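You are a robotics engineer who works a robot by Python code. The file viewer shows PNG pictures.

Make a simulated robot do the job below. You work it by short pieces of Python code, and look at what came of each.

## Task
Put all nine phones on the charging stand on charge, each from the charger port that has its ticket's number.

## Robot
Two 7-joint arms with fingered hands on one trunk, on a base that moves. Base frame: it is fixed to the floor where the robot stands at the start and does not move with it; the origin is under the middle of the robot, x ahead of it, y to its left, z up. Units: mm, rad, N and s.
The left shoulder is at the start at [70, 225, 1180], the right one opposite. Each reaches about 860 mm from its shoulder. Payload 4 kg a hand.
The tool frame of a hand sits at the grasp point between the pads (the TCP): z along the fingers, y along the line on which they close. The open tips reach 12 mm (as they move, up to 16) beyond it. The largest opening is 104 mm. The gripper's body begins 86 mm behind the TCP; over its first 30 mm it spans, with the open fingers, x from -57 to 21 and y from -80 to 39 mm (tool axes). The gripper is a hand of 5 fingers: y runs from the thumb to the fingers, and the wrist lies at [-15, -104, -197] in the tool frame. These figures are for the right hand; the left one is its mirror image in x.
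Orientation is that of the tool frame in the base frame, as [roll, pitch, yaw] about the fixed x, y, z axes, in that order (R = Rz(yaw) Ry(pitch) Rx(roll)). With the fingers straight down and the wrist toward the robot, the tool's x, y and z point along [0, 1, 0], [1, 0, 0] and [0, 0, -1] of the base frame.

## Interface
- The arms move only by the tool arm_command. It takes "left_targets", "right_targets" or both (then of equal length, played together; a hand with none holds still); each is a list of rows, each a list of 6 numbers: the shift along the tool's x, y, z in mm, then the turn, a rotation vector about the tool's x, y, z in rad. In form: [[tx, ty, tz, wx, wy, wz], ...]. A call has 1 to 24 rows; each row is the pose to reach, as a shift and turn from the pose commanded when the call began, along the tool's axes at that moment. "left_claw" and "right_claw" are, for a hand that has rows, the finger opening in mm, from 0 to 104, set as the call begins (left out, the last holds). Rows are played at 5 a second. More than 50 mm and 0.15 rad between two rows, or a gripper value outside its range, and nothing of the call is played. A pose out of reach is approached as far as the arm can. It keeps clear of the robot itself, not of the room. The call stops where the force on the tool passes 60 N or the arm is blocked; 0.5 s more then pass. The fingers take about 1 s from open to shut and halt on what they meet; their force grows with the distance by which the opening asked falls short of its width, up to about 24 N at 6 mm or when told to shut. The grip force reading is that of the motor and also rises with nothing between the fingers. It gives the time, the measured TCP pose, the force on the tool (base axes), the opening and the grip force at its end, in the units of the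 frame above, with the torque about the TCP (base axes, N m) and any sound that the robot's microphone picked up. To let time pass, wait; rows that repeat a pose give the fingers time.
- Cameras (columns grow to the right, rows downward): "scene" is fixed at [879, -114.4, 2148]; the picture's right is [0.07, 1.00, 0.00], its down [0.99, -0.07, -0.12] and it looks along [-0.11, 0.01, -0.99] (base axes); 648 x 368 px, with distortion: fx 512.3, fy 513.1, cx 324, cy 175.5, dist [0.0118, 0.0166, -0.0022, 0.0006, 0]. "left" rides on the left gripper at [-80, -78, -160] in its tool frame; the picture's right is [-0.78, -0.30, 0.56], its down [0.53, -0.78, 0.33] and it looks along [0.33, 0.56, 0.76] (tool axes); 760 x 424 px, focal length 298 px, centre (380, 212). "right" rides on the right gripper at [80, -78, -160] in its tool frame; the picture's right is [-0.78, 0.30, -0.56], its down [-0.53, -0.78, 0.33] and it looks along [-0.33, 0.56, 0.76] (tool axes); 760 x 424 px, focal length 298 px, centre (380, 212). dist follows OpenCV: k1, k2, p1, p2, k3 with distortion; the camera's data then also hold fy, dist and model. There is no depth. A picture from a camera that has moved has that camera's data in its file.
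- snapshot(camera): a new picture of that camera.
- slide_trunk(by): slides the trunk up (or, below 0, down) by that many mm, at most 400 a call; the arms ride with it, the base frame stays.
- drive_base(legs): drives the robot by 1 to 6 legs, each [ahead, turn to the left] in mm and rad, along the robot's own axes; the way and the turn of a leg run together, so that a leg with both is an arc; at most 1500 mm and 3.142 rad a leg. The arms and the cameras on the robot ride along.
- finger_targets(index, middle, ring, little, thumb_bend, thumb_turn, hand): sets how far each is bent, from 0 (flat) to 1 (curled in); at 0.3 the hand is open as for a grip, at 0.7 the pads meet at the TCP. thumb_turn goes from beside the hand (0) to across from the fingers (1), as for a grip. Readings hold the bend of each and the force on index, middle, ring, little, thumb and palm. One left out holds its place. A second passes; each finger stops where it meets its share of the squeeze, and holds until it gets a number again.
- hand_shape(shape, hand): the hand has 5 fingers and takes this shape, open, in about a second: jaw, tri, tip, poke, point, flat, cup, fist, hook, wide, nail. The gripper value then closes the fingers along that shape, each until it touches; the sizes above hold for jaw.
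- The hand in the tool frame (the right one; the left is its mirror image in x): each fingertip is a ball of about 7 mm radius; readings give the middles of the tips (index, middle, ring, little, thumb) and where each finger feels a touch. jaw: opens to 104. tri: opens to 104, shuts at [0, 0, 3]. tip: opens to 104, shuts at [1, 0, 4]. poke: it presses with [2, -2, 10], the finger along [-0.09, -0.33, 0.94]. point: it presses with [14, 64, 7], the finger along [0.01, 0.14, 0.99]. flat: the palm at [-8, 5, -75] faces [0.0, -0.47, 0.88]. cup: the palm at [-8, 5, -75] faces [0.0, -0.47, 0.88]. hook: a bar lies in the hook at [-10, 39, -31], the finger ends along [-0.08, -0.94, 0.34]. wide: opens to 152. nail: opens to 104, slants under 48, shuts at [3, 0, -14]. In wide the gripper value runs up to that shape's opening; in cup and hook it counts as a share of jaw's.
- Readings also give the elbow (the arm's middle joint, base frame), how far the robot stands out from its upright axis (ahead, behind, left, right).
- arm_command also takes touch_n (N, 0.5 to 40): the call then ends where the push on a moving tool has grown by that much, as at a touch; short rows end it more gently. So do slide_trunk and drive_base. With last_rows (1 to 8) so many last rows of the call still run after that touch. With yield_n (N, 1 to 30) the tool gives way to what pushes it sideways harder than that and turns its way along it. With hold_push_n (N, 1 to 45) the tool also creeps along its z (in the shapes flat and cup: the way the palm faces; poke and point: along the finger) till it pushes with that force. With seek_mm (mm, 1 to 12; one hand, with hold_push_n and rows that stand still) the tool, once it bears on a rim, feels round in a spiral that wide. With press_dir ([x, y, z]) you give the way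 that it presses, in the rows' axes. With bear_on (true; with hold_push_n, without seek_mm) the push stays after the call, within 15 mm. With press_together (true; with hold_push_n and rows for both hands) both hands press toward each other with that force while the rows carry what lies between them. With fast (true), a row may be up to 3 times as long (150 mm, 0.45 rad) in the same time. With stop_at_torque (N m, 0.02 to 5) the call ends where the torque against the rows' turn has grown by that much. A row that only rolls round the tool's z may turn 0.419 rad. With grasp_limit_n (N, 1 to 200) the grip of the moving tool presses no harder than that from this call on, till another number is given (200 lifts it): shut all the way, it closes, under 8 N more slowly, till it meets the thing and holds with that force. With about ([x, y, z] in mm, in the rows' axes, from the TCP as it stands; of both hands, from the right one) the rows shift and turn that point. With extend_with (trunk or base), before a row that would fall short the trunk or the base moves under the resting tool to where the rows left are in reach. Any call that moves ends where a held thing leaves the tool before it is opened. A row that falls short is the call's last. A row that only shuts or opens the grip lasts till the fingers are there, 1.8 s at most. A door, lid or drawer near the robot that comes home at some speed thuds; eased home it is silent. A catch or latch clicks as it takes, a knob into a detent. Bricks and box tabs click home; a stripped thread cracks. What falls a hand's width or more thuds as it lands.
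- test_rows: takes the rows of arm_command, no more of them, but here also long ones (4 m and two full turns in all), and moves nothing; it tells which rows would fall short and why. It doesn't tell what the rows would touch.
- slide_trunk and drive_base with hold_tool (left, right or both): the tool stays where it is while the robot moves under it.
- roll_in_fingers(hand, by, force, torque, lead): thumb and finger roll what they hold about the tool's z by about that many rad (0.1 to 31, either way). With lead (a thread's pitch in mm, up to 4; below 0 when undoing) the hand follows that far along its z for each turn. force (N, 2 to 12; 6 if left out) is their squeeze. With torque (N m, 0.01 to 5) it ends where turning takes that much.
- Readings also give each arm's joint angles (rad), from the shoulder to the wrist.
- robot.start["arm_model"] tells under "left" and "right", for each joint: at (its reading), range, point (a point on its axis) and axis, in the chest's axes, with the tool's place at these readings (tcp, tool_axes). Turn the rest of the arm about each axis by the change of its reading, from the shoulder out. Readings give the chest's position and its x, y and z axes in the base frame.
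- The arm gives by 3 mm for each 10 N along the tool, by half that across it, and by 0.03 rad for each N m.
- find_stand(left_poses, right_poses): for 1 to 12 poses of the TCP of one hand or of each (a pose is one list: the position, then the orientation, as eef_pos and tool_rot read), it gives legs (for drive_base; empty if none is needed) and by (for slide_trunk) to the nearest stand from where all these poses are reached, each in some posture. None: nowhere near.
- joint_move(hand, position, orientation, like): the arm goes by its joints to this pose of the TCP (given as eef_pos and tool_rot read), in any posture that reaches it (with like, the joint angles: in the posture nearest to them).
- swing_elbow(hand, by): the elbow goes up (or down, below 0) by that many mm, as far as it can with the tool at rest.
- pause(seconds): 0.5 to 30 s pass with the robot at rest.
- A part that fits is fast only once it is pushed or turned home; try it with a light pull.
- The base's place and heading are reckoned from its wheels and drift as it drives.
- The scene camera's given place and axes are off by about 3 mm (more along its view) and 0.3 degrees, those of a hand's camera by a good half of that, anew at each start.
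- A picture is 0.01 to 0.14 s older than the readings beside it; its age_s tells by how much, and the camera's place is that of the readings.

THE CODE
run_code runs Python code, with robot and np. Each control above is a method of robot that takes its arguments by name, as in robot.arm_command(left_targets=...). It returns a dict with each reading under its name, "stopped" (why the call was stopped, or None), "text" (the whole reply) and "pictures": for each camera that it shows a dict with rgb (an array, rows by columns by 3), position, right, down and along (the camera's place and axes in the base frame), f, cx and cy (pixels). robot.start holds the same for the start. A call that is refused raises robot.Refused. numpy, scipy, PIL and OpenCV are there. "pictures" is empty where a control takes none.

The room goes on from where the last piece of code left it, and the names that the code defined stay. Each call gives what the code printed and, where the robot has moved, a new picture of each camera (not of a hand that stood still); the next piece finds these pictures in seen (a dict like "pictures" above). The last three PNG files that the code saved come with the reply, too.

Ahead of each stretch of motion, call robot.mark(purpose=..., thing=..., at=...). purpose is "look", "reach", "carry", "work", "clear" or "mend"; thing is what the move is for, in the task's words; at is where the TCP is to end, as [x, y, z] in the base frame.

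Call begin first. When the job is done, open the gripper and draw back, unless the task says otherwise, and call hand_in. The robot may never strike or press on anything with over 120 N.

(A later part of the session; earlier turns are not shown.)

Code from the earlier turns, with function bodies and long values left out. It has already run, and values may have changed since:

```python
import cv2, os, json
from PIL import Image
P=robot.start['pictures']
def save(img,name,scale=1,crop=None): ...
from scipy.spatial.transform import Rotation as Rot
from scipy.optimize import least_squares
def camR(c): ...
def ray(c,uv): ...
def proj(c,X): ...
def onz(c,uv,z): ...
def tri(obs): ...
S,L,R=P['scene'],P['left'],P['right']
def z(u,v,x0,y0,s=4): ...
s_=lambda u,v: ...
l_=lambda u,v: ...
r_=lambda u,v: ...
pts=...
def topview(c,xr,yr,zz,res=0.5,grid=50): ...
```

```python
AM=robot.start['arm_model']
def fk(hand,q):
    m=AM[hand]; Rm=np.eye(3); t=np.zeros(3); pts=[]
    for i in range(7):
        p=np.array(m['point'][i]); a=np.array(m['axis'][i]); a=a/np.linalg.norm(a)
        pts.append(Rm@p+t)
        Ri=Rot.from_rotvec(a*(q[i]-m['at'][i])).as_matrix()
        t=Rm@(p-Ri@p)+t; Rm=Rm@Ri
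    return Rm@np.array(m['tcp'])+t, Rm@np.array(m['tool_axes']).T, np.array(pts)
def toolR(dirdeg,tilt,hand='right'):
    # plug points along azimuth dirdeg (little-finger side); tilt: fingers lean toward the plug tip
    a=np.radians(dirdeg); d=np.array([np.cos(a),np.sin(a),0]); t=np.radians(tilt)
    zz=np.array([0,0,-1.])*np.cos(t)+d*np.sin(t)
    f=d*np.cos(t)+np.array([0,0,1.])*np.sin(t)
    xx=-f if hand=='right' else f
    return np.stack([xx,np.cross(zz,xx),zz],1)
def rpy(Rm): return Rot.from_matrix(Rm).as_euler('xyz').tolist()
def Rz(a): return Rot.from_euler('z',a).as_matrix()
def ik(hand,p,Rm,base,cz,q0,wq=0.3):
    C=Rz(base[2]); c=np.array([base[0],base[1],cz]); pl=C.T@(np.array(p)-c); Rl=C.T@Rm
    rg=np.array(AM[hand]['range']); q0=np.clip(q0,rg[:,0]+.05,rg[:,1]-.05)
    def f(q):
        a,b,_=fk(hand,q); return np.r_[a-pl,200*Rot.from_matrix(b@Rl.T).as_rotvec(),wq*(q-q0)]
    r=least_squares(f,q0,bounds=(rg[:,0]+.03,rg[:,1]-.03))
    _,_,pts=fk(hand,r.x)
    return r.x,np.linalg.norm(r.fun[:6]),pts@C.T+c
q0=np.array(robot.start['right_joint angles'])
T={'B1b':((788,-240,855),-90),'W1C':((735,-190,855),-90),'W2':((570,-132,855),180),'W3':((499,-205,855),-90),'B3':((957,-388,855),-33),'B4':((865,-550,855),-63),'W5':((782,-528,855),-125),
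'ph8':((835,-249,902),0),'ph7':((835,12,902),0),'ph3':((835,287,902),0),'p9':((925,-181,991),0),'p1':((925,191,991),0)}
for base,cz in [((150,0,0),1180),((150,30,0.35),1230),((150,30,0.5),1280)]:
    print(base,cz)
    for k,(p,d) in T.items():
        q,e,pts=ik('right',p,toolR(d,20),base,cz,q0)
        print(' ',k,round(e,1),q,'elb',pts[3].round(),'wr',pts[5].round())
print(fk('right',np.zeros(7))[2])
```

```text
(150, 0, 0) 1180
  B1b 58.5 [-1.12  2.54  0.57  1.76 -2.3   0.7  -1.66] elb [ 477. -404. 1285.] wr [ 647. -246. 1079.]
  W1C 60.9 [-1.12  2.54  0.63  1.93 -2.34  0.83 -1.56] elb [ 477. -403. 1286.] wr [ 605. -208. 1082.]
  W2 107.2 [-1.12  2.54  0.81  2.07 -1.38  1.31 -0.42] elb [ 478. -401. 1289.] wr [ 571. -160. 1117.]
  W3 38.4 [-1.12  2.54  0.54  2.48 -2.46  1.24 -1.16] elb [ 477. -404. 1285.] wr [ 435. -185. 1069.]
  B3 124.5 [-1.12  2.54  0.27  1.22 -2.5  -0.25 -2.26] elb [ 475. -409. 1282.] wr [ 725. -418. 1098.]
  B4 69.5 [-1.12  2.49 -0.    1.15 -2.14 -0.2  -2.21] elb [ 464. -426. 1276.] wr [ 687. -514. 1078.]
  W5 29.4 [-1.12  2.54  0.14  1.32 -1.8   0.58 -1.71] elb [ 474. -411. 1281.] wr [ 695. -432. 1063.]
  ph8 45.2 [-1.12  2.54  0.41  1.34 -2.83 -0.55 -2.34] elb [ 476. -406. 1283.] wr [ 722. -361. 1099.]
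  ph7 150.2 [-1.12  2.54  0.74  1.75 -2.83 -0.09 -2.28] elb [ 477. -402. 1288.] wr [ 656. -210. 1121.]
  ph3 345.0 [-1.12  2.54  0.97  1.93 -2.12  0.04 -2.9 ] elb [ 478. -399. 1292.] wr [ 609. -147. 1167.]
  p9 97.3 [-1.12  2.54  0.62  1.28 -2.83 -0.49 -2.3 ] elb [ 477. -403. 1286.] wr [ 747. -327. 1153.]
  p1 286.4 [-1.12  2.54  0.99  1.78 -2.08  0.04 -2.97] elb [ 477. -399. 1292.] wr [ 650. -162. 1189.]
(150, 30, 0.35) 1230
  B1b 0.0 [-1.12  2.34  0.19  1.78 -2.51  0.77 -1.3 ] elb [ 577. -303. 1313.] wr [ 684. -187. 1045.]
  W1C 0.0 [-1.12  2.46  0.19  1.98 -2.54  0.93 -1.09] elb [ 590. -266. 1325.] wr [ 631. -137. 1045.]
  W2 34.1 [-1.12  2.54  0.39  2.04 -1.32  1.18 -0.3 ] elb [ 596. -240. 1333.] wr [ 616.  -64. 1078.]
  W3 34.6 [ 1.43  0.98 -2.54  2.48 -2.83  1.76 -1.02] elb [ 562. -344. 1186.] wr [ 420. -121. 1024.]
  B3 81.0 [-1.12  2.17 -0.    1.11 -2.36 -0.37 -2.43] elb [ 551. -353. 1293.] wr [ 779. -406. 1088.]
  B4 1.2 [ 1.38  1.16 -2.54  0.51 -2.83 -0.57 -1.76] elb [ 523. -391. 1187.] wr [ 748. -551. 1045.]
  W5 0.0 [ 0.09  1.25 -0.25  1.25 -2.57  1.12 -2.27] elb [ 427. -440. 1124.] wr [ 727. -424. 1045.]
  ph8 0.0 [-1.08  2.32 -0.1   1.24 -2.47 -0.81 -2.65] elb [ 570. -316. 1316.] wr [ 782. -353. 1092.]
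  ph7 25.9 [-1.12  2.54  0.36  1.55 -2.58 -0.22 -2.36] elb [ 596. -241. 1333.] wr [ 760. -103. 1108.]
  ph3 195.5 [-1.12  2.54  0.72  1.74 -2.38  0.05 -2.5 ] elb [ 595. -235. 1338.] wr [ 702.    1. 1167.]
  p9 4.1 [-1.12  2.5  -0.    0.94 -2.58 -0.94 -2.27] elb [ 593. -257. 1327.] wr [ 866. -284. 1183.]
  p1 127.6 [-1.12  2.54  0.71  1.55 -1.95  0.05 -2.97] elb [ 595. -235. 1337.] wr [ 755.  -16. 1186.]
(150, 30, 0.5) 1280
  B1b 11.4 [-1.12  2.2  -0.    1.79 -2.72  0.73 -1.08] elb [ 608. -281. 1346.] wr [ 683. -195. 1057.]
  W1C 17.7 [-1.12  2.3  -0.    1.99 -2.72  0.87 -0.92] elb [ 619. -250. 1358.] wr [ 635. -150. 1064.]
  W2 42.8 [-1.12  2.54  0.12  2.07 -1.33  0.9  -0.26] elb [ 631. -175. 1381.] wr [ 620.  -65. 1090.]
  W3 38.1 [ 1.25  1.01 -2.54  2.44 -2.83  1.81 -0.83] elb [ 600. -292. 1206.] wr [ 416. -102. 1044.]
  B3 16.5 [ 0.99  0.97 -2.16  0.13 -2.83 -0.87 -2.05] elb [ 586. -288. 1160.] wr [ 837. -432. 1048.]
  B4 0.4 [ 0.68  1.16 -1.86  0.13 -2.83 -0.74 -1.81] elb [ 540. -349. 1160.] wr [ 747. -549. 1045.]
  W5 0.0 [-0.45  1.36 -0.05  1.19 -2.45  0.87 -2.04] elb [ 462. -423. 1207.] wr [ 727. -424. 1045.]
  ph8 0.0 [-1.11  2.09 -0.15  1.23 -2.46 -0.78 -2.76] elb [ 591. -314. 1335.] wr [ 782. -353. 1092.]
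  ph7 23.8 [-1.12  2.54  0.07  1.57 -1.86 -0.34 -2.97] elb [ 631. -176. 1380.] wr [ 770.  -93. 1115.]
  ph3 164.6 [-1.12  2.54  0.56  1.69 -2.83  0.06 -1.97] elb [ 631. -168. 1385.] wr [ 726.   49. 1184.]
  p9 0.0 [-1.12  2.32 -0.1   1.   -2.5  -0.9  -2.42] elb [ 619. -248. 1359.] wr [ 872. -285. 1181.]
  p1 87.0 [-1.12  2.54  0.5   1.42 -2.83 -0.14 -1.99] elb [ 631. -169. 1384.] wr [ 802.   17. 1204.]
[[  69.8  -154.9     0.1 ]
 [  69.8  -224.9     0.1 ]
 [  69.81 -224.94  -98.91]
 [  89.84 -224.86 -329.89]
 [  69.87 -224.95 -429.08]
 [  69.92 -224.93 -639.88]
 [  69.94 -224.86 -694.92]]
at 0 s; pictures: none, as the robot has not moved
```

```python
def ik2(hand,p,Rm,base,cz,q0,wq=1.0):
    C=Rz(base[2]); c=np.array([base[0],base[1],cz]); pl=C.T@(np.array(p)-c); Rl=C.T@Rm
    rg=np.array(AM[hand]['range']); q0=np.clip(q0,rg[:,0]+.05,rg[:,1]-.05); mid=rg.mean(1); half=(rg[:,1]-rg[:,0])/2
    def f(q):
        a,b,_=fk(hand,q); return np.r_[a-pl,200*Rot.from_matrix(b@Rl.T).as_rotvec(),wq*((q-mid)/half)**2]
    r=least_squares(f,q0,bounds=(rg[:,0]+.03,rg[:,1]-.03),max_nfev=40)
    _,_,pts=fk(hand,r.x)
    return r.x,np.linalg.norm(r.fun[:6]),pts@C.T+c
for base,cz in [((160,0,0),1180),((160,0,0.35),1180)]:
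    print(base,cz)
    for k,(p,d) in T.items():
      for seed in ([0.8,0.6,-0.3,1.2,0.7,-1.0,0.5],[0.8,0.6,-0.3,1.2,-1.5,1.0,-1.5]):
        q,e,pts=ik2('right',p,toolR(d,20),base,cz,np.array(seed))
        print(' ',k,round(e,1),q,'elb',pts[3].round(),'wr',pts[5].round())
```

```text
(160, 0, 0) 1180
  B1b 0.0 [ 0.78  0.52 -0.81  1.6   0.24 -1.5   0.55] elb [ 446. -376.  981.] wr [ 684. -187. 1046.]
  B1b 0.1 [ 1.38  0.68 -1.71  1.6  -2.48  1.25 -2.09] elb [ 493. -418. 1126.] wr [ 684. -187. 1045.]
  W1C 0.0 [ 0.81  0.54 -0.99  1.79  0.25 -1.64  0.76] elb [ 448. -381.  987.] wr [ 631. -137. 1046.]
  W1C 0.1 [ 1.42  0.64 -1.8   1.79 -2.5   1.39 -1.89] elb [ 503. -405. 1135.] wr [ 631. -137. 1045.]
  W2 0.0 [ 1.64  0.26 -2.08  1.67  1.75 -1.78  2.81] elb [ 553. -292. 1192.] wr [ 623.  -28. 1045.]
  W2 0.0 [ 1.66  0.25 -2.1   1.67 -1.37  1.76 -0.33] elb [ 554. -289. 1198.] wr [ 623.  -28. 1046.]
  W3 16.3 [ 1.14  0.78 -1.81  2.48  0.39 -1.94  1.56] elb [ 453. -444. 1073.] wr [ 411. -138. 1039.]
  W3 16.4 [ 0.99  0.8  -1.66  2.48 -2.83  1.98 -1.69] elb [ 434. -448. 1046.] wr [ 411. -138. 1039.]
  B3 26.3 [ 1.3   0.37 -0.74  0.13  1.47 -0.89 -1.67] elb [ 535. -330. 1110.] wr [ 822. -430. 1044.]
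  B3 32.7 [ 1.36  0.38 -2.54  0.11 -2.83 -0.84 -1.88] elb [ 530. -337. 1099.] wr [ 813. -445. 1029.]
  B4 0.0 [ 1.03  0.69 -0.46  0.56  1.08 -0.91 -1.07] elb [ 463. -428. 1062.] wr [ 748. -550. 1045.]
  B4 46.6 [ 1.72  0.85 -2.54  1.03 -1.76  0.09 -2.97] elb [ 456. -466. 1197.] wr [ 710. -502. 1022.]
  W5 0.0 [ 0.88  0.83 -0.79  1.19  0.39 -1.36  0.73] elb [ 418. -460. 1044.] wr [ 727. -424. 1046.]
  W5 0.0 [ 1.42  0.94 -1.76  1.19 -2.31  1.15 -2.1 ] elb [ 438. -479. 1144.] wr [ 727. -424. 1045.]
  ph8 0.0 [ 1.08  0.64 -0.85  1.05  1.6  -1.26 -1.51] elb [ 478. -409. 1062.] wr [ 782. -353. 1092.]
  ph8 0.0 [ 1.29  0.72 -1.33  1.05 -1.18  1.07  1.59] elb [ 481. -429. 1113.] wr [ 782. -353. 1093.]
  ph7 0.0 [ 1.19  0.22 -1.11  1.05  1.4  -1.03 -1.05] elb [ 536. -280. 1068.] wr [ 782.  -92. 1092.]
  ph7 0.0 [ 1.36  0.27 -1.47  1.05 -1.44  0.85  2.09] elb [ 546. -294. 1115.] wr [ 782.  -92. 1093.]
  ph3 47.9 [ 1.37 -0.37 -1.57  0.5   1.67 -0.61 -0.94] elb [ 524.  -86. 1121.] wr [ 735.  138. 1079.]
  ph3 47.9 [ 1.37 -0.37 -1.57  0.5  -1.47  0.61  2.2 ] elb [ 524.  -86. 1121.] wr [ 735.  138. 1080.]
  p9 2.4 [ 1.53  0.14 -0.9   0.13  1.59 -1.34 -1.79] elb [ 559. -257. 1180.] wr [ 868. -285. 1181.]
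  p9 2.4 [ 1.57  0.16 -1.47  0.13 -0.99  1.31  1.34] elb [ 559. -256. 1181.] wr [ 868. -285. 1181.]
  p1 52.2 [ 1.54 -0.37 -1.57  0.18  2.02 -0.8  -1.32] elb [ 530.  -86. 1172.] wr [ 804.   59. 1164.]
  p1 52.3 [ 1.54 -0.37 -1.57  0.18 -1.12  0.8   1.83] elb [ 530.  -86. 1172.] wr [ 804.   59. 1164.]
(160, 0, 0.35) 1180
  B1b 0.0 [ 0.7   1.18 -0.94  1.9   0.5  -1.4   0.97] elb [ 499. -434. 1080.] wr [ 684. -187. 1046.]
  B1b 0.0 [ 1.15  1.24 -1.5   1.9  -2.56  1.31 -2.02] elb [ 516. -435. 1130.] wr [ 684. -187. 1045.]
  W1C 0.0 [ 0.74  1.13 -1.05  2.08  0.44 -1.58  1.12] elb [ 509. -421. 1070.] wr [ 631. -137. 1046.]
  W1C 0.0 [ 1.22  1.18 -1.62  2.08 -2.59  1.48 -1.83] elb [ 533. -419. 1129.] wr [ 631. -137. 1045.]
  W2 0.0 [ 1.83  0.65 -2.37  1.99  1.82 -1.57  2.97] elb [ 617. -272. 1237.] wr [ 623.  -28. 1045.]
  W2 0.0 [ 1.6   0.78 -2.05  1.99 -1.45  1.8  -0.13] elb [ 610. -309. 1177.] wr [ 623.  -28. 1046.]
  W3 64.7 [ 1.38  0.82 -2.27  2.48  0.62 -1.98  2.13] elb [ 598. -325. 1123.] wr [ 438.  -89. 1001.]
  W3 64.8 [ 1.38  0.82 -2.27  2.48 -2.52  1.98 -1.01] elb [ 598. -325. 1123.] wr [ 438.  -89. 1001.]
  B3 0.0 [ 0.89  0.87 -0.23  0.57  1.27 -1.11 -1.49] elb [ 558. -359. 1058.] wr [ 855. -447. 1045.]
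  B3 11.6 [ 1.3   0.79 -2.54  0.06 -2.83 -1.05 -1.84] elb [ 594. -323. 1101.] wr [ 867. -458. 1043.]
  B4 0.0 [ 0.27  1.04  0.27  0.93  1.11 -1.   -0.99] elb [ 459. -436. 1029.] wr [ 748. -550. 1045.]
  B4 0.1 [-1.1   2.05 -0.19  0.93 -2.41 -0.45 -1.99] elb [ 537. -415. 1230.] wr [ 748. -550. 1045.]
  W5 0.0 [-0.06  1.21  0.06  1.46  0.51 -1.33  0.82] elb [ 421. -474. 1065.] wr [ 727. -424. 1046.]
  W5 0.0 [ 0.61  1.51 -0.98  1.46 -2.36  1.13 -2.05] elb [ 444. -486. 1157.] wr [ 727. -424. 1045.]
  ph8 0.0 [ 0.52  1.16 -0.39  1.4   1.73 -1.18 -1.43] elb [ 484. -440. 1070.] wr [ 782. -353. 1092.]
  ph8 0.0 [-0.87  2.28 -0.08  1.41 -2.69 -0.7  -2.46] elb [ 554. -362. 1304.] wr [ 782. -353. 1092.]
  ph7 0.0 [ 0.92  0.75 -0.83  1.5   1.28 -1.08 -0.84] elb [ 573. -316. 1039.] wr [ 782.  -92. 1092.]
  ph7 33.0 [ 1.97  0.68 -2.54  1.66 -2.03  0.09 -2.97] elb [ 604. -290. 1268.] wr [ 741.  -89. 1075.]
  ph3 0.0 [ 1.27  0.02 -1.14  0.74  1.18 -0.9  -0.74] elb [ 597.  -67. 1089.] wr [ 782.  183. 1092.]
  ph3 39.7 [ 1.8  -0.02 -2.48  1.09 -1.57  0.14 -2.97] elb [ 601.  -57. 1239.] wr [ 732.  168. 1071.]
  p9 0.0 [ 1.17  0.92 -0.78  1.03  1.65 -1.33 -1.38] elb [ 578. -357. 1111.] wr [ 872. -285. 1181.]
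  p9 107.8 [ 2.07  1.1  -2.54  1.59 -2.37  0.01 -2.97] elb [ 541. -407. 1243.] wr [ 767. -251. 1098.]
  p1 0.0 [ 1.43  0.08 -0.91  0.47  1.29 -1.09 -1.11] elb [ 615.  -86. 1147.] wr [ 872.   87. 1181.]
  p1 70.4 [ 1.97  0.19 -2.54  1.21 -1.65  0.07 -2.97] elb [ 609. -131. 1290.] wr [ 785.   74. 1137.]
at 0 s; pictures: none, as the robot has not moved
```

```python
LOG=[]   # every picture with the readings beside it
def keep(r,tag=''):
    global last
    last=r
    for k,c in r.get('pictures',{}).items(): LOG.append(dict(cam=k,c=c,r={a:b for a,b in r.items() if a not in('pictures','text')},tag=tag))
    return r
keep(robot.start,'start')
def brief(r,h='right'):
    print('t',r['time'],'stop',r['stopped'],'pos',r[h+'_eef_pos'],'rot',r[h+'_tool_rot'],'F',r[h+'_force'],'w',r[h+'_width'],'gf',r[h+'_grip_force'],'ff',r[h+'_finger forces'])
robot.mark(purpose='reach',thing='charging cable',at=[645,-120,1283])
r=keep(robot.drive_base(legs=[[160,0.35]])); print(r['text'])
r=keep(robot.hand_shape(shape='nail',hand='right')); print(r['text'])
```

```text
time: 2.1
left_eef_pos: [623.0, 289.8, 1270.1]
left_tool_rot: [3.141, 0.001, 1.925]
left_force: [-0.9, -0.3, 1.4]
left_wrist_torque: [0.02, -0.02, 0.01]
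left_width: 103.6
left_grip_force: 0.0
left_shape: jaw
left_bend: [0.3, 0.3, 0.3, 0.3, 0.3, 0.97]
left_finger forces: [0.1, 0.0, 0.1, 0.0, 0.0, 0.0]
left_fingertips: [[-6.6, 58.0, 2.1], [10.6, 58.9, 3.7], [28.1, 59.5, 0.5], [43.0, 57.1, -18.8], [0.3, -59.2, 2.1]]
left_joint angles: [1.824, 0.386, -0.962, 1.616, 1.19, -2.012, 1.033]
left_elbow: [389.9, 469.2, 1267.6]
right_eef_pos: [645.1, -117.2, 1283.8]
right_tool_rot: [3.14, -0.002, 1.921]
right_force: [-0.7, -0.6, -0.6]
right_wrist_torque: [0.02, -0.01, 0.03]
right_width: 103.8
right_grip_force: 0.1
right_shape: jaw
right_bend: [0.3, 0.3, 0.3, 0.3, 0.3, 0.97]
right_finger forces: [0.0, 0.0, 0.0, 0.0, 0.0, 0.0]
right_fingertips: [[6.3, 57.9, 3.1], [-11.3, 59.3, 4.3], [-28.2, 59.1, -0.1], [-43.1, 56.9, -19.0], [0.3, -59.7, 2.5]]
right_joint angles: [0.082, 2.15, 0.618, 1.953, -1.129, 1.374, -2.473]
right_elbow: [395.0, -412.7, 1372.2]
trunk travel left (down, up): [-675.0, 265.0]
robot x, y, heading: [158.5, 29.1, 0.357]
stands out: [602.0, 270.0, 411.0, 576.0]
chest position: [158.9, 29.1, 1179.4]
chest axes: [[0.9386, 0.3451, 0.0008], [-0.3451, 0.9386, 0.0003], [-0.0007, -0.0005, 1.0]]
time: 3.0
left_eef_pos: [624.7, 290.6, 1268.8]
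left_tool_rot: [-3.14, 0.001, 1.925]
left_force: [1.1, -0.3, -0.6]
left_wrist_torque: [-0.01, -0.01, 0.01]
left_width: 103.6
left_grip_force: 0.1
left_shape: jaw
left_bend: [0.3, 0.3, 0.3, 0.3, 0.3, 0.97]
left_finger forces: [0.1, 0.0, 0.0, 0.0, 0.1, 0.1]
left_fingertips: [[-6.6, 58.0, 2.1], [10.6, 58.9, 3.7], [28.1, 59.5, 0.5], [43.0, 57.1, -18.8], [0.3, -59.2, 2.1]]
left_joint angles: [1.824, 0.386, -0.962, 1.616, 1.19, -2.011, 1.033]
left_elbow: [389.9, 469.2, 1267.6]
right_eef_pos: [646.0, -117.9, 1283.1]
right_tool_rot: [-3.141, 0.0, 1.921]
right_force: [-1.5, -0.4, -0.4]
right_wrist_torque: [0.0, -0.02, -0.02]
right_width: 103.0
right_grip_force: 0.1
right_shape: nail
right_bend: [0.31, 0.92, 0.93, 0.92, 0.3, 0.97]
right_finger forces: [0.1, 0.0, 0.0, 0.0, 0.0, 0.0]
right_fingertips: [[1.2, 57.4, 2.5], [-9.5, -3.9, -45.5], [-24.9, -7.1, -51.6], [-37.5, -9.0, -54.3], [0.3, -59.7, 2.5]]
right_joint angles: [0.084, 2.15, 0.618, 1.953, -1.129, 1.374, -2.473]
right_elbow: [395.0, -412.7, 1372.2]
trunk travel left (down, up): [-675.0, 265.0]
robot x, y, heading: [158.4, 29.1, 0.357]
stands out: [604.0, 270.0, 411.0, 576.0]
chest position: [157.3, 28.4, 1180.7]
chest axes: [[0.9385, 0.3451, -0.0004], [-0.3451, 0.9385, 0.0], [0.0003, 0.0001, 1.0]]
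at 3 s; pictures: scene, right, left
```

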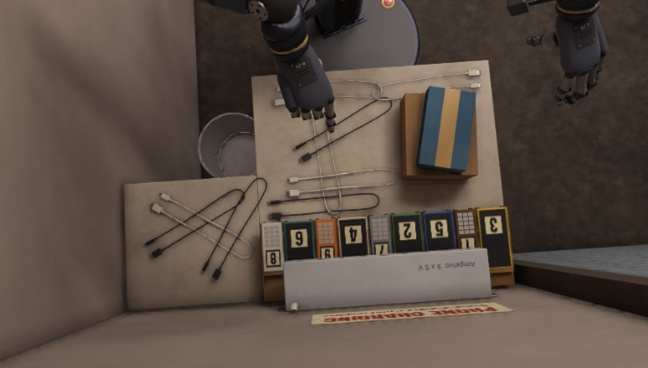

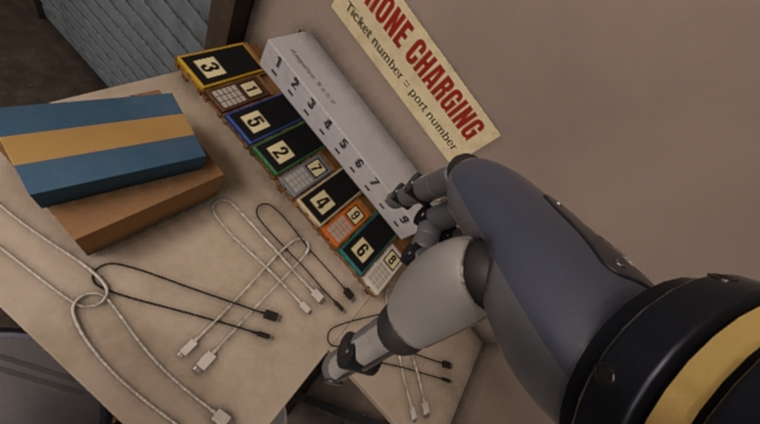

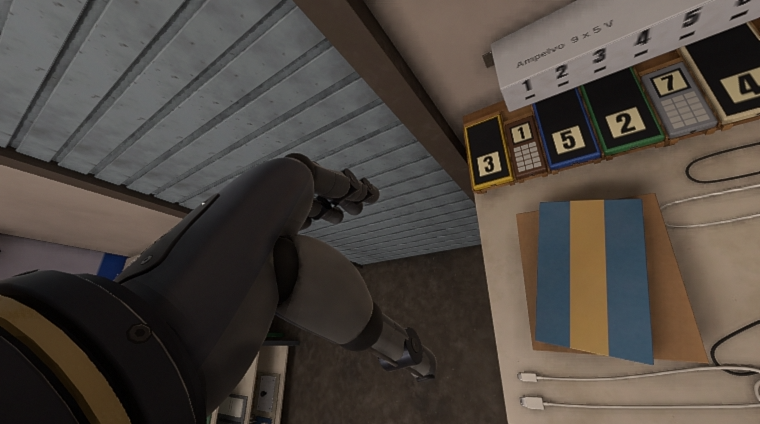

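```python
def logseen(tag=''):
    for k,c in seen.items(): LOG.append(dict(cam=k,c=c,r={a:b for a,b in last.items() if a not in('pictures','text')},tag=tag))
logseen('drive')
R1,L1=seen['right'],seen['left']
print(R1['position'],R1['along'])
save(R1['rgb'],'r.png',4,(160,20,470,400))
save(L1['rgb'],'l.png',5,(460,0,760,200))
```

```text
[ 546.3  -67.9 1442.1] [ 0.64 -0.12 -0.76]
at 3 s; pictures: r.png, l.png
```

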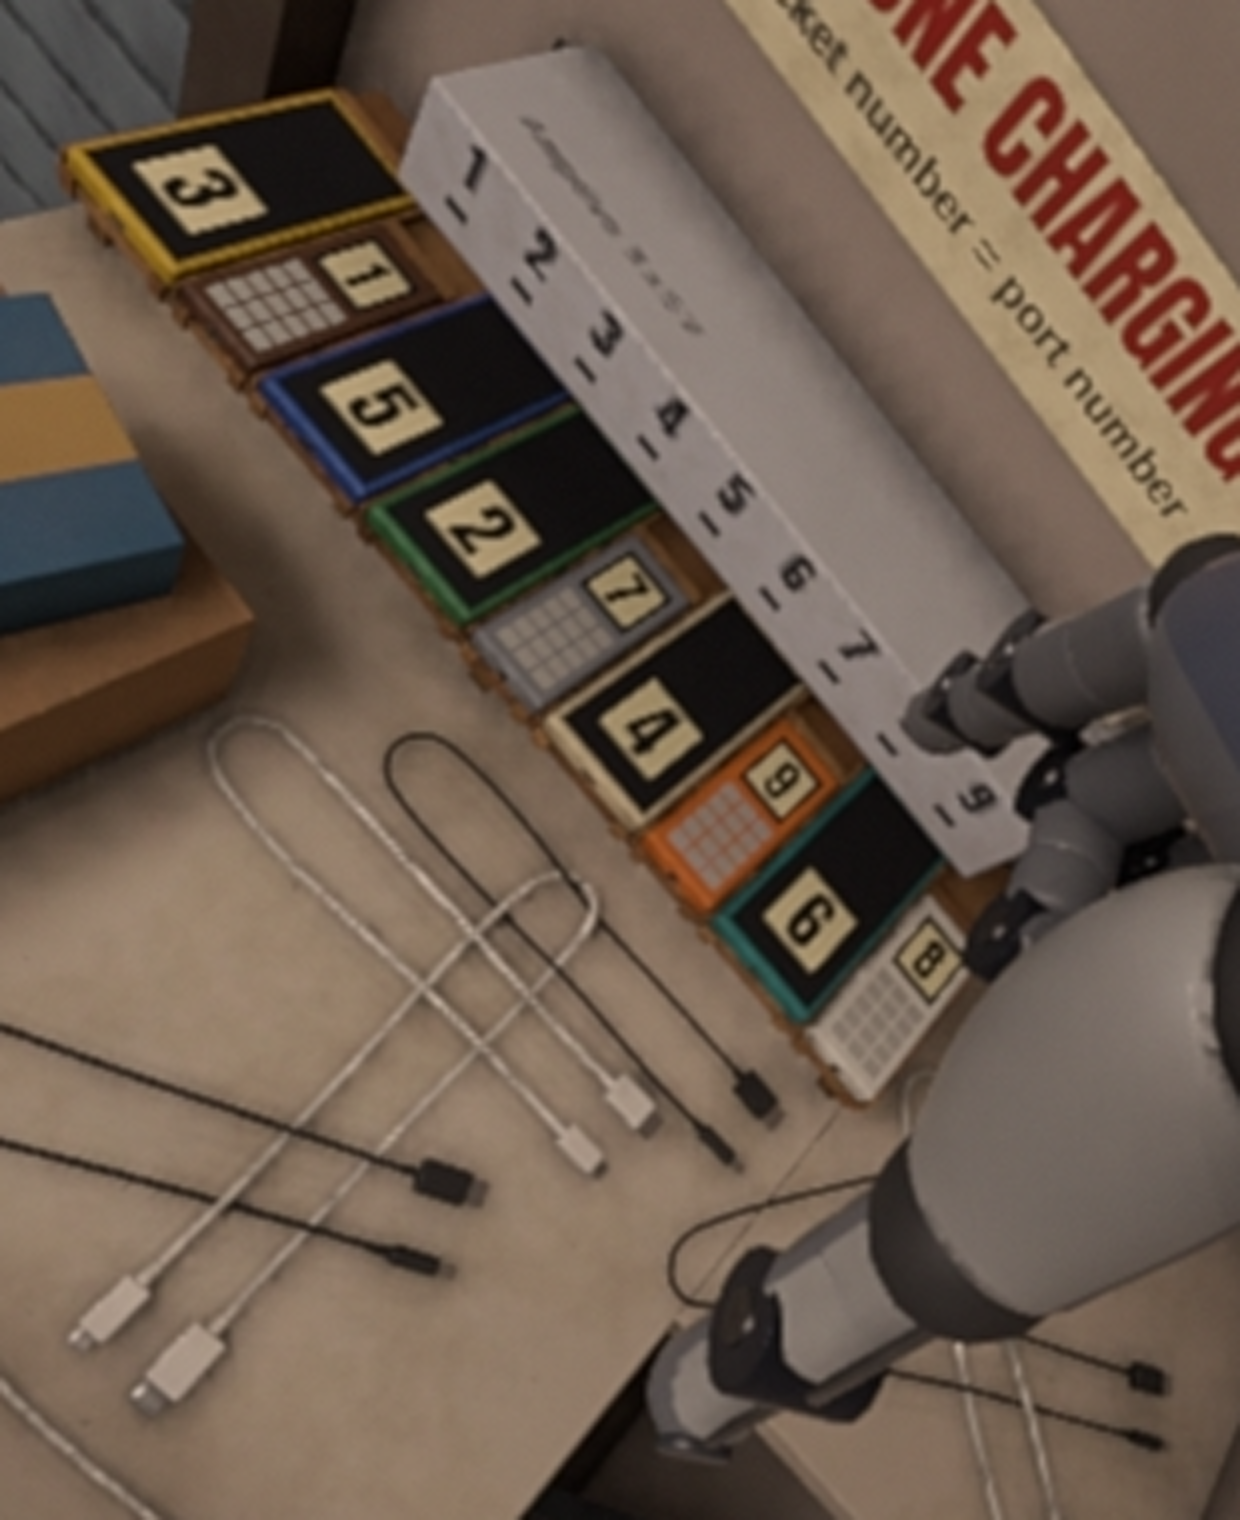

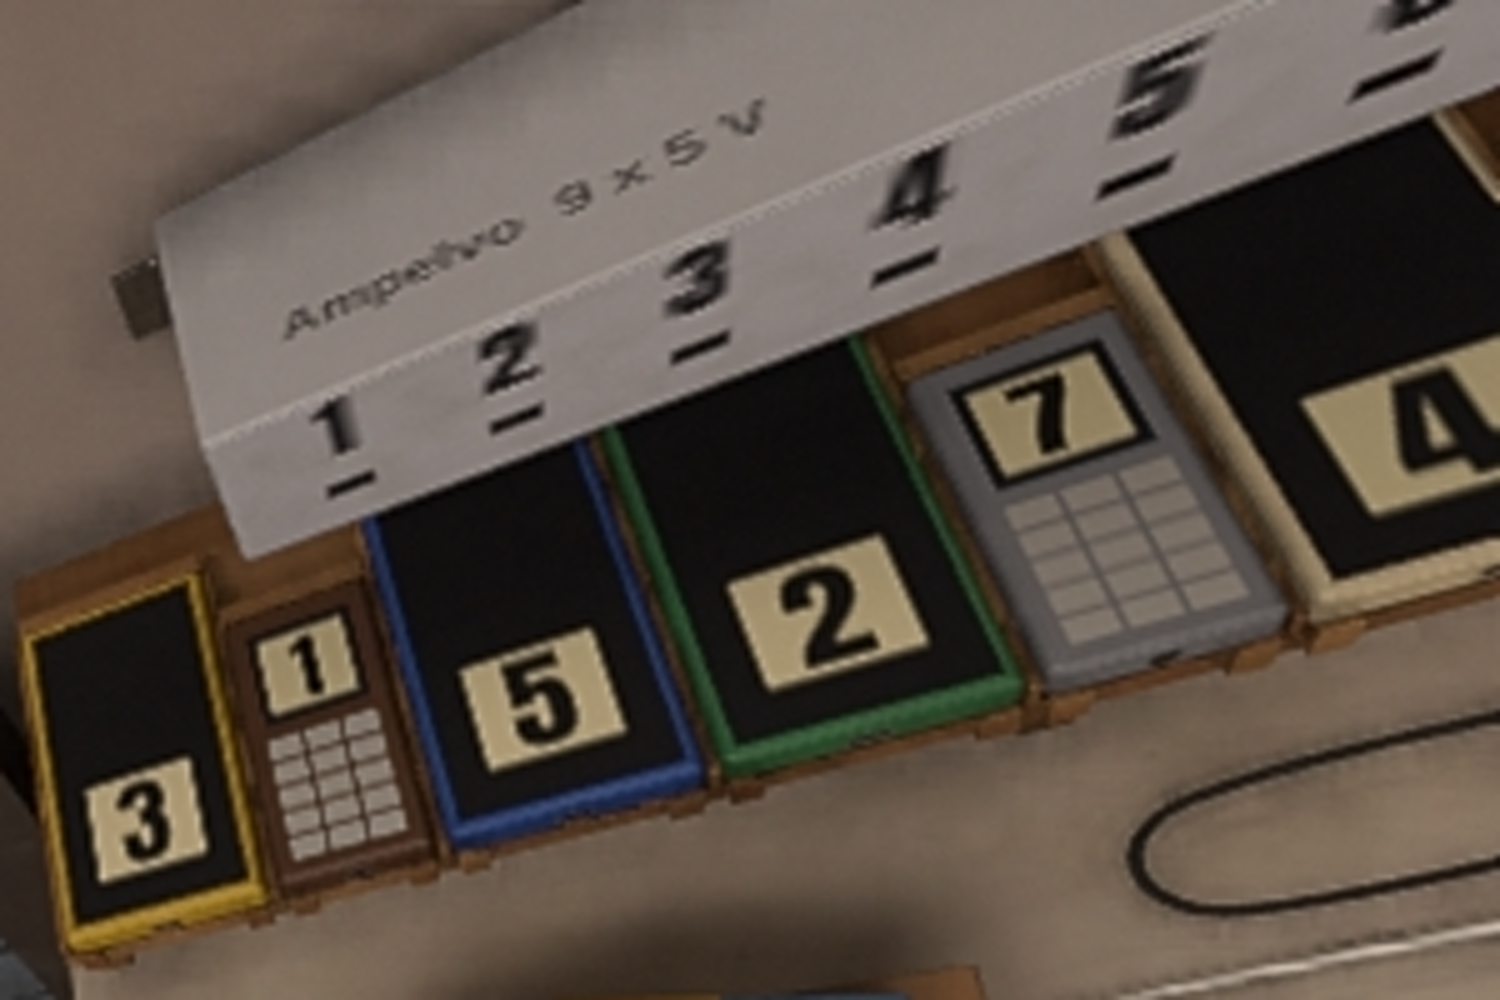

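```python
r1=lambda u,v:(R1,z(u,v,160,20)); l1=lambda u,v:(L1,z(u,v,460,0,5))
pts={'p1':[r1(457,212),l1(351,485),l_(162,598)],'p2':[r1(522,290),l1(517,418),l_(226,548)],'p3':[r1(586,369),l1(700,348),l_(294,496)],'p4':[r1(648,446),l1(905,268),l_(365,439)],'p5':[r1(710,522),l1(1135,178),l_(440,380)],'p6':[r1(770,597),l1(1395,77),l_(518,320),r_(1110,40)],
'p7':[r1(829,671),l_(601,254),r_(1187,105)],'p8':[r1(888,743),l_(689,184),r_(1261,168)],'p9':[r1(945,815),l_(782,106),r_(1331,228)],
'chg_ftl':[r1(437,80),l1(205,444)],'chg_fbl':[r1(400,167),l1(247,559)],'chg_btl':[r1(583,47),l1(158,219)],'chg_fbr':[r1(964,877),l_(858,85),r_(1368,295)],
'y_fl':[r1(84,156),l1(80,922)],'y_fr':[r1(178,260),l1(245,874)],'y_bl':[r1(328,102),l1(36,640)],
't3':[r1(200,197),l1(146,820)],'t1':[r1(365,271),l1(307,665)],'t5':[r1(382,421),l1(543,699)],'t2':[r1(482,529),l1(828,611)],'t7':[r1(626,592),l1(1052,413)],
'ph7':[r1(496,675),l1(1167,658),l_(568,595),r_(881,174)],'ph4':[r1(584,774),l1(1495,572),l_(682,518),r_(997,264)],
'W1C':[r1(578,1150),l_(1112,538),r_(1098,598)],'B2A':[r1(444,1181),l_(1118,670),r_(986,626)],'B2b':[r1(413,1259),l_(1208,697),r_(983,686)]}
for k,v in pts.items(): print(k,*tri(v))
```

```text
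p1 [936.21 188.51 995.84] [[0.8, -0.6], [0.4, 0.5], [0.1, 0.5]]
p2 [935.   142.58 997.35] [[0.7, -0.3], [0.3, 0.9], [-0.1, 0.1]]
p3 [934.9   96.92 996.64] [[0.5, -0.1], [0.1, 0.9], [-0.2, -0.1]]
p4 [933.96  51.03 997.47] [[0.6, -0.1], [0.2, 0.9], [-0.3, 0.1]]
p5 [933.91   5.11 997.31] [[0.5, 0.0], [0.1, 1.0], [-0.4, -0.0]]
p6 [936.65 -41.53 993.16] [[0.7, 0.5], [-1.5, 1.8], [0.2, -0.3], [-0.3, -0.9]]
p7 [938.38 -87.27 990.73] [[0.6, 0.2], [-0.0, 0.3], [-0.3, -0.1]]
p8 [ 938.14 -133.87  990.98] [[0.4, 0.2], [-0.1, 0.3], [-0.2, -0.1]]
p9 [ 935.74 -180.24  993.4 ] [[0.6, 0.1], [0.1, 0.9], [0.0, -0.4]]
chg_ftl [ 939.61  223.63 1035.89] [[0.5, -0.3], [0.1, 0.6]]
chg_fbl [934.69 223.66 983.33] [[0.0, 0.0], [-0.0, -0.0]]
chg_btl [1029.22  221.47 1041.2 ] [[1.6, -1.5], [0.7, 2.5]]
chg_fbr [ 938.75 -215.36  971.69] [[0.8, -0.3], [0.6, 0.7], [-0.2, -0.2]]
y_fl [852.57 312.87 914.6 ] [[1.4, -0.7], [0.3, 1.3]]
y_fr [853.28 252.95 915.74] [[1.0, -0.5], [0.2, 1.0]]
y_bl [985.56 312.26 915.19] [[1.0, -0.7], [0.3, 1.2]]
t3 [889.88 283.76 909.46] [[1.3, -0.7], [0.3, 1.4]]
t1 [928.24 217.46 919.82] [[0.5, -0.3], [0.1, 0.6]]
t5 [891.04 151.73 904.48] [[1.6, -1.0], [0.4, 2.1]]
t2 [884.26  76.88 918.61] [[1.0, -0.6], [0.3, 1.4]]
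t7 [927.21  12.08 918.43] [[0.7, -0.5], [0.2, 1.2]]
ph7 [843.57  12.49 907.82] [[2.0, 0.2], [-0.4, 1.8], [0.2, 0.4], [-0.6, -0.9]]
ph4 [846.13 -51.84 903.29] [[1.6, 0.6], [-0.2, 1.1], [-0.3, 0.6], [-0.5, -0.6]]
W1C [ 735.48 -189.22  855.48] [[0.6, -0.1], [0.4, 0.7], [-0.1, -0.3]]
B2A [ 681.66 -154.1   854.87] [[0.5, 0.2], [-0.0, 0.5], [-0.0, -0.2]]
B2b [ 651.83 -170.06  853.64] [[1.1, 0.2], [0.1, 1.1], [-0.1, -0.4]]
at 3 s; pictures: none, as the robot has not moved
```

```python
BASE=(158.4,29.0,0.354); CZ=1180
qa=np.array(last['right_joint angles'])
for k,p,d,th in [('W1C',(735,-190,960),-90,20),('W1C',(735,-190,850),-90,20),('ph4',(835,-53,895),0,20),('ph3',(835,284,895),0,20),('p1',(925,190,985),0,40),('p9',(925,-180,985),0,40),('W3A',(534,-213,850),-90,40),('W3C',(499,-205,850),-90,20),('W2A',(570,-132,850),180,40)]:
    q,e,pts=ik2('right',p,toolR(d,th),BASE,CZ,np.array([0.8,0.9,-0.8,1.6,0.7,-1.3,0.5]))
    print(k,round(e,1),q,'elb',pts[3].round(),'wr',pts[5].round())
qb,e,pts=ik2('right',(735,-190,1000),toolR(-90,20),BASE,CZ,np.array([0.8,0.9,-0.8,1.6,0.7,-1.3,0.5]))
def world(q,hand='right',base=None,cz=None):
    base=base or BASE; cz=cz or CZ
    a,b,pts=fk(hand,q); C=Rz(base[2]); c=np.array([base[0],base[1],cz]); return C@a+c,C@b,pts@C.T+c
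print(qb)
for s in np.linspace(0,1,9):
    a,b,pts=world(qa+(qb-qa)*s); print(round(s,2),a.round(),'elb',pts[3].round(),'wr',pts[5].round(),b[:,2])
```

```text
W1C 0.0 [ 1.09  1.31 -1.14  2.18  0.73 -1.64  1.04] elb [ 501. -419. 1139.] wr [ 631. -137. 1151.]
W1C 0.0 [ 0.7   1.22 -1.04  2.08  0.46 -1.49  1.13] elb [ 493. -411. 1088.] wr [ 631. -137. 1041.]
ph4 0.0 [ 0.86  0.98 -0.84  1.53  1.51 -1.01 -1.02] elb [ 542. -353. 1063.] wr [ 782. -157. 1085.]
ph3 0.0 [ 1.25  0.15 -1.2   0.9   1.22 -0.89 -0.69] elb [ 607.  -77. 1082.] wr [ 782.  180. 1085.]
p1 0.0 [ 1.25  0.38 -1.06  1.12  1.02 -0.87 -0.82] elb [ 620. -155. 1092.] wr [ 810.   86. 1146.]
p9 0.0 [ 0.91  1.15 -0.72  1.35  1.71 -0.92 -1.51] elb [ 522. -392. 1102.] wr [ 810. -284. 1146.]
W3A 19.0 [ 1.57  0.79 -2.54  2.48  0.66 -1.98  2.07] elb [ 606. -286. 1165.] wr [445. -82. 995.]
W3C 68.9 [ 1.02  1.11 -1.93  2.48  0.33 -1.96  1.8 ] elb [ 529. -380. 1089.] wr [446. -97. 991.]
W2A 0.0 [ 1.57  0.79 -2.12  1.76  1.86 -1.87  2.63] elb [ 608. -283. 1170.] wr [ 685.  -28. 1011.]
[ 1.32  1.32 -1.26  2.19  0.84 -1.69  1.02]
0.0 [ 646. -116. 1284.] elb [ 396. -411. 1371.] wr [ 553. -166. 1481.] [ 0.  0. -1.]
0.12 [ 648.  -57. 1310.] elb [ 384. -436. 1338.] wr [ 570. -214. 1449.] [-0.13  0.68 -0.72]
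0.25 [ 671.  -44. 1378.] elb [ 381. -455. 1301.] wr [ 587. -249. 1409.] [-0.09  1.   -0.02]
0.38 [ 723.  -91. 1431.] elb [ 386. -466. 1264.] wr [ 602. -267. 1364.] [0.2  0.74 0.64]
0.5 [ 791. -166. 1416.] elb [ 400. -470. 1229.] wr [ 617. -267. 1319.] [0.61 0.15 0.78]
0.62 [ 845. -220. 1326.] elb [ 420. -466. 1199.] wr [ 629. -250. 1277.] [ 0.88 -0.33  0.34]
0.75 [ 856. -228. 1197.] elb [ 446. -455. 1177.] wr [ 636. -219. 1241.] [ 0.82 -0.48 -0.32]
0.88 [ 813. -207. 1078.] elb [ 474. -439. 1164.] wr [ 637. -179. 1213.] [ 0.45 -0.42 -0.79]
1.0 [ 735. -190. 1000.] elb [ 504. -419. 1161.] wr [ 631. -137. 1191.] [-0.   -0.34 -0.94]
at 3 s; pictures: none, as the robot has not moved
```

```python
robot.mark(purpose='reach',thing='white cable, phone plug',at=[735,-190,855])
Rt=toolR(-90,20)
try:
    r=keep(robot.joint_move(hand='right',position=[735,-175,1000],orientation=rpy(Rt),like=qb.tolist())); brief(r); print(r['right_joint angles'],r['right_elbow'],r['chest position'])
except robot.Refused as e: print('refused',e)
```

```text
t 8.0 stop None pos [735.1, -174.6, 998.9] rot [3.141, 0.35, 1.57] F [-0.1, -0.7, -0.2] w 104.2 gf 0.1 ff [0.1, 0.1, 0.0, 0.0, 0.0, 0.0]
[1.243, 1.257, -1.169, 2.183, 0.81, -1.742, 1.025] [516.7, -410.5, 1151.2] [158.6, 28.3, 1182.1]
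at 8 s; pictures: scene, right
```

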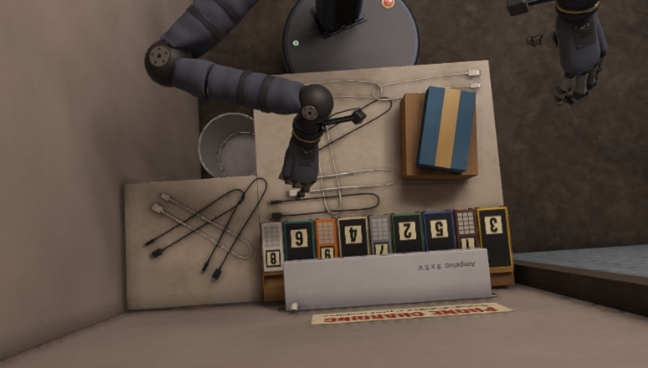

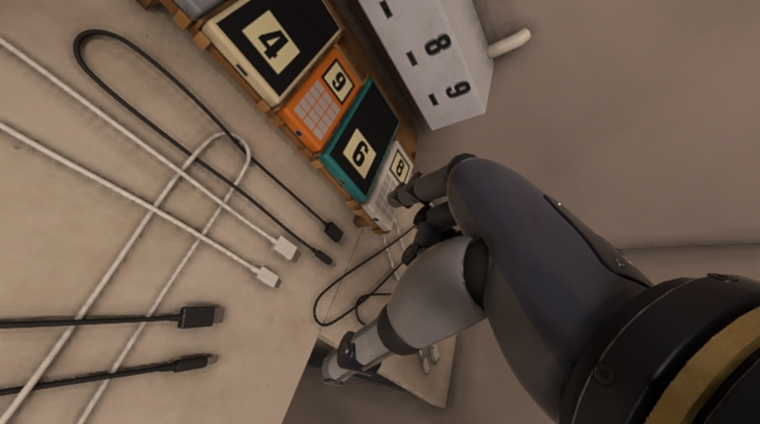

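```python
logseen('hover1')
R2=seen['right']
save(R2['rgb'],'r.png',4,(0,100,360,424))
save(R2['rgb'],'l.png',6,(200,0,500,240))
```

```text
at 8 s; pictures: r.png, l.png
```

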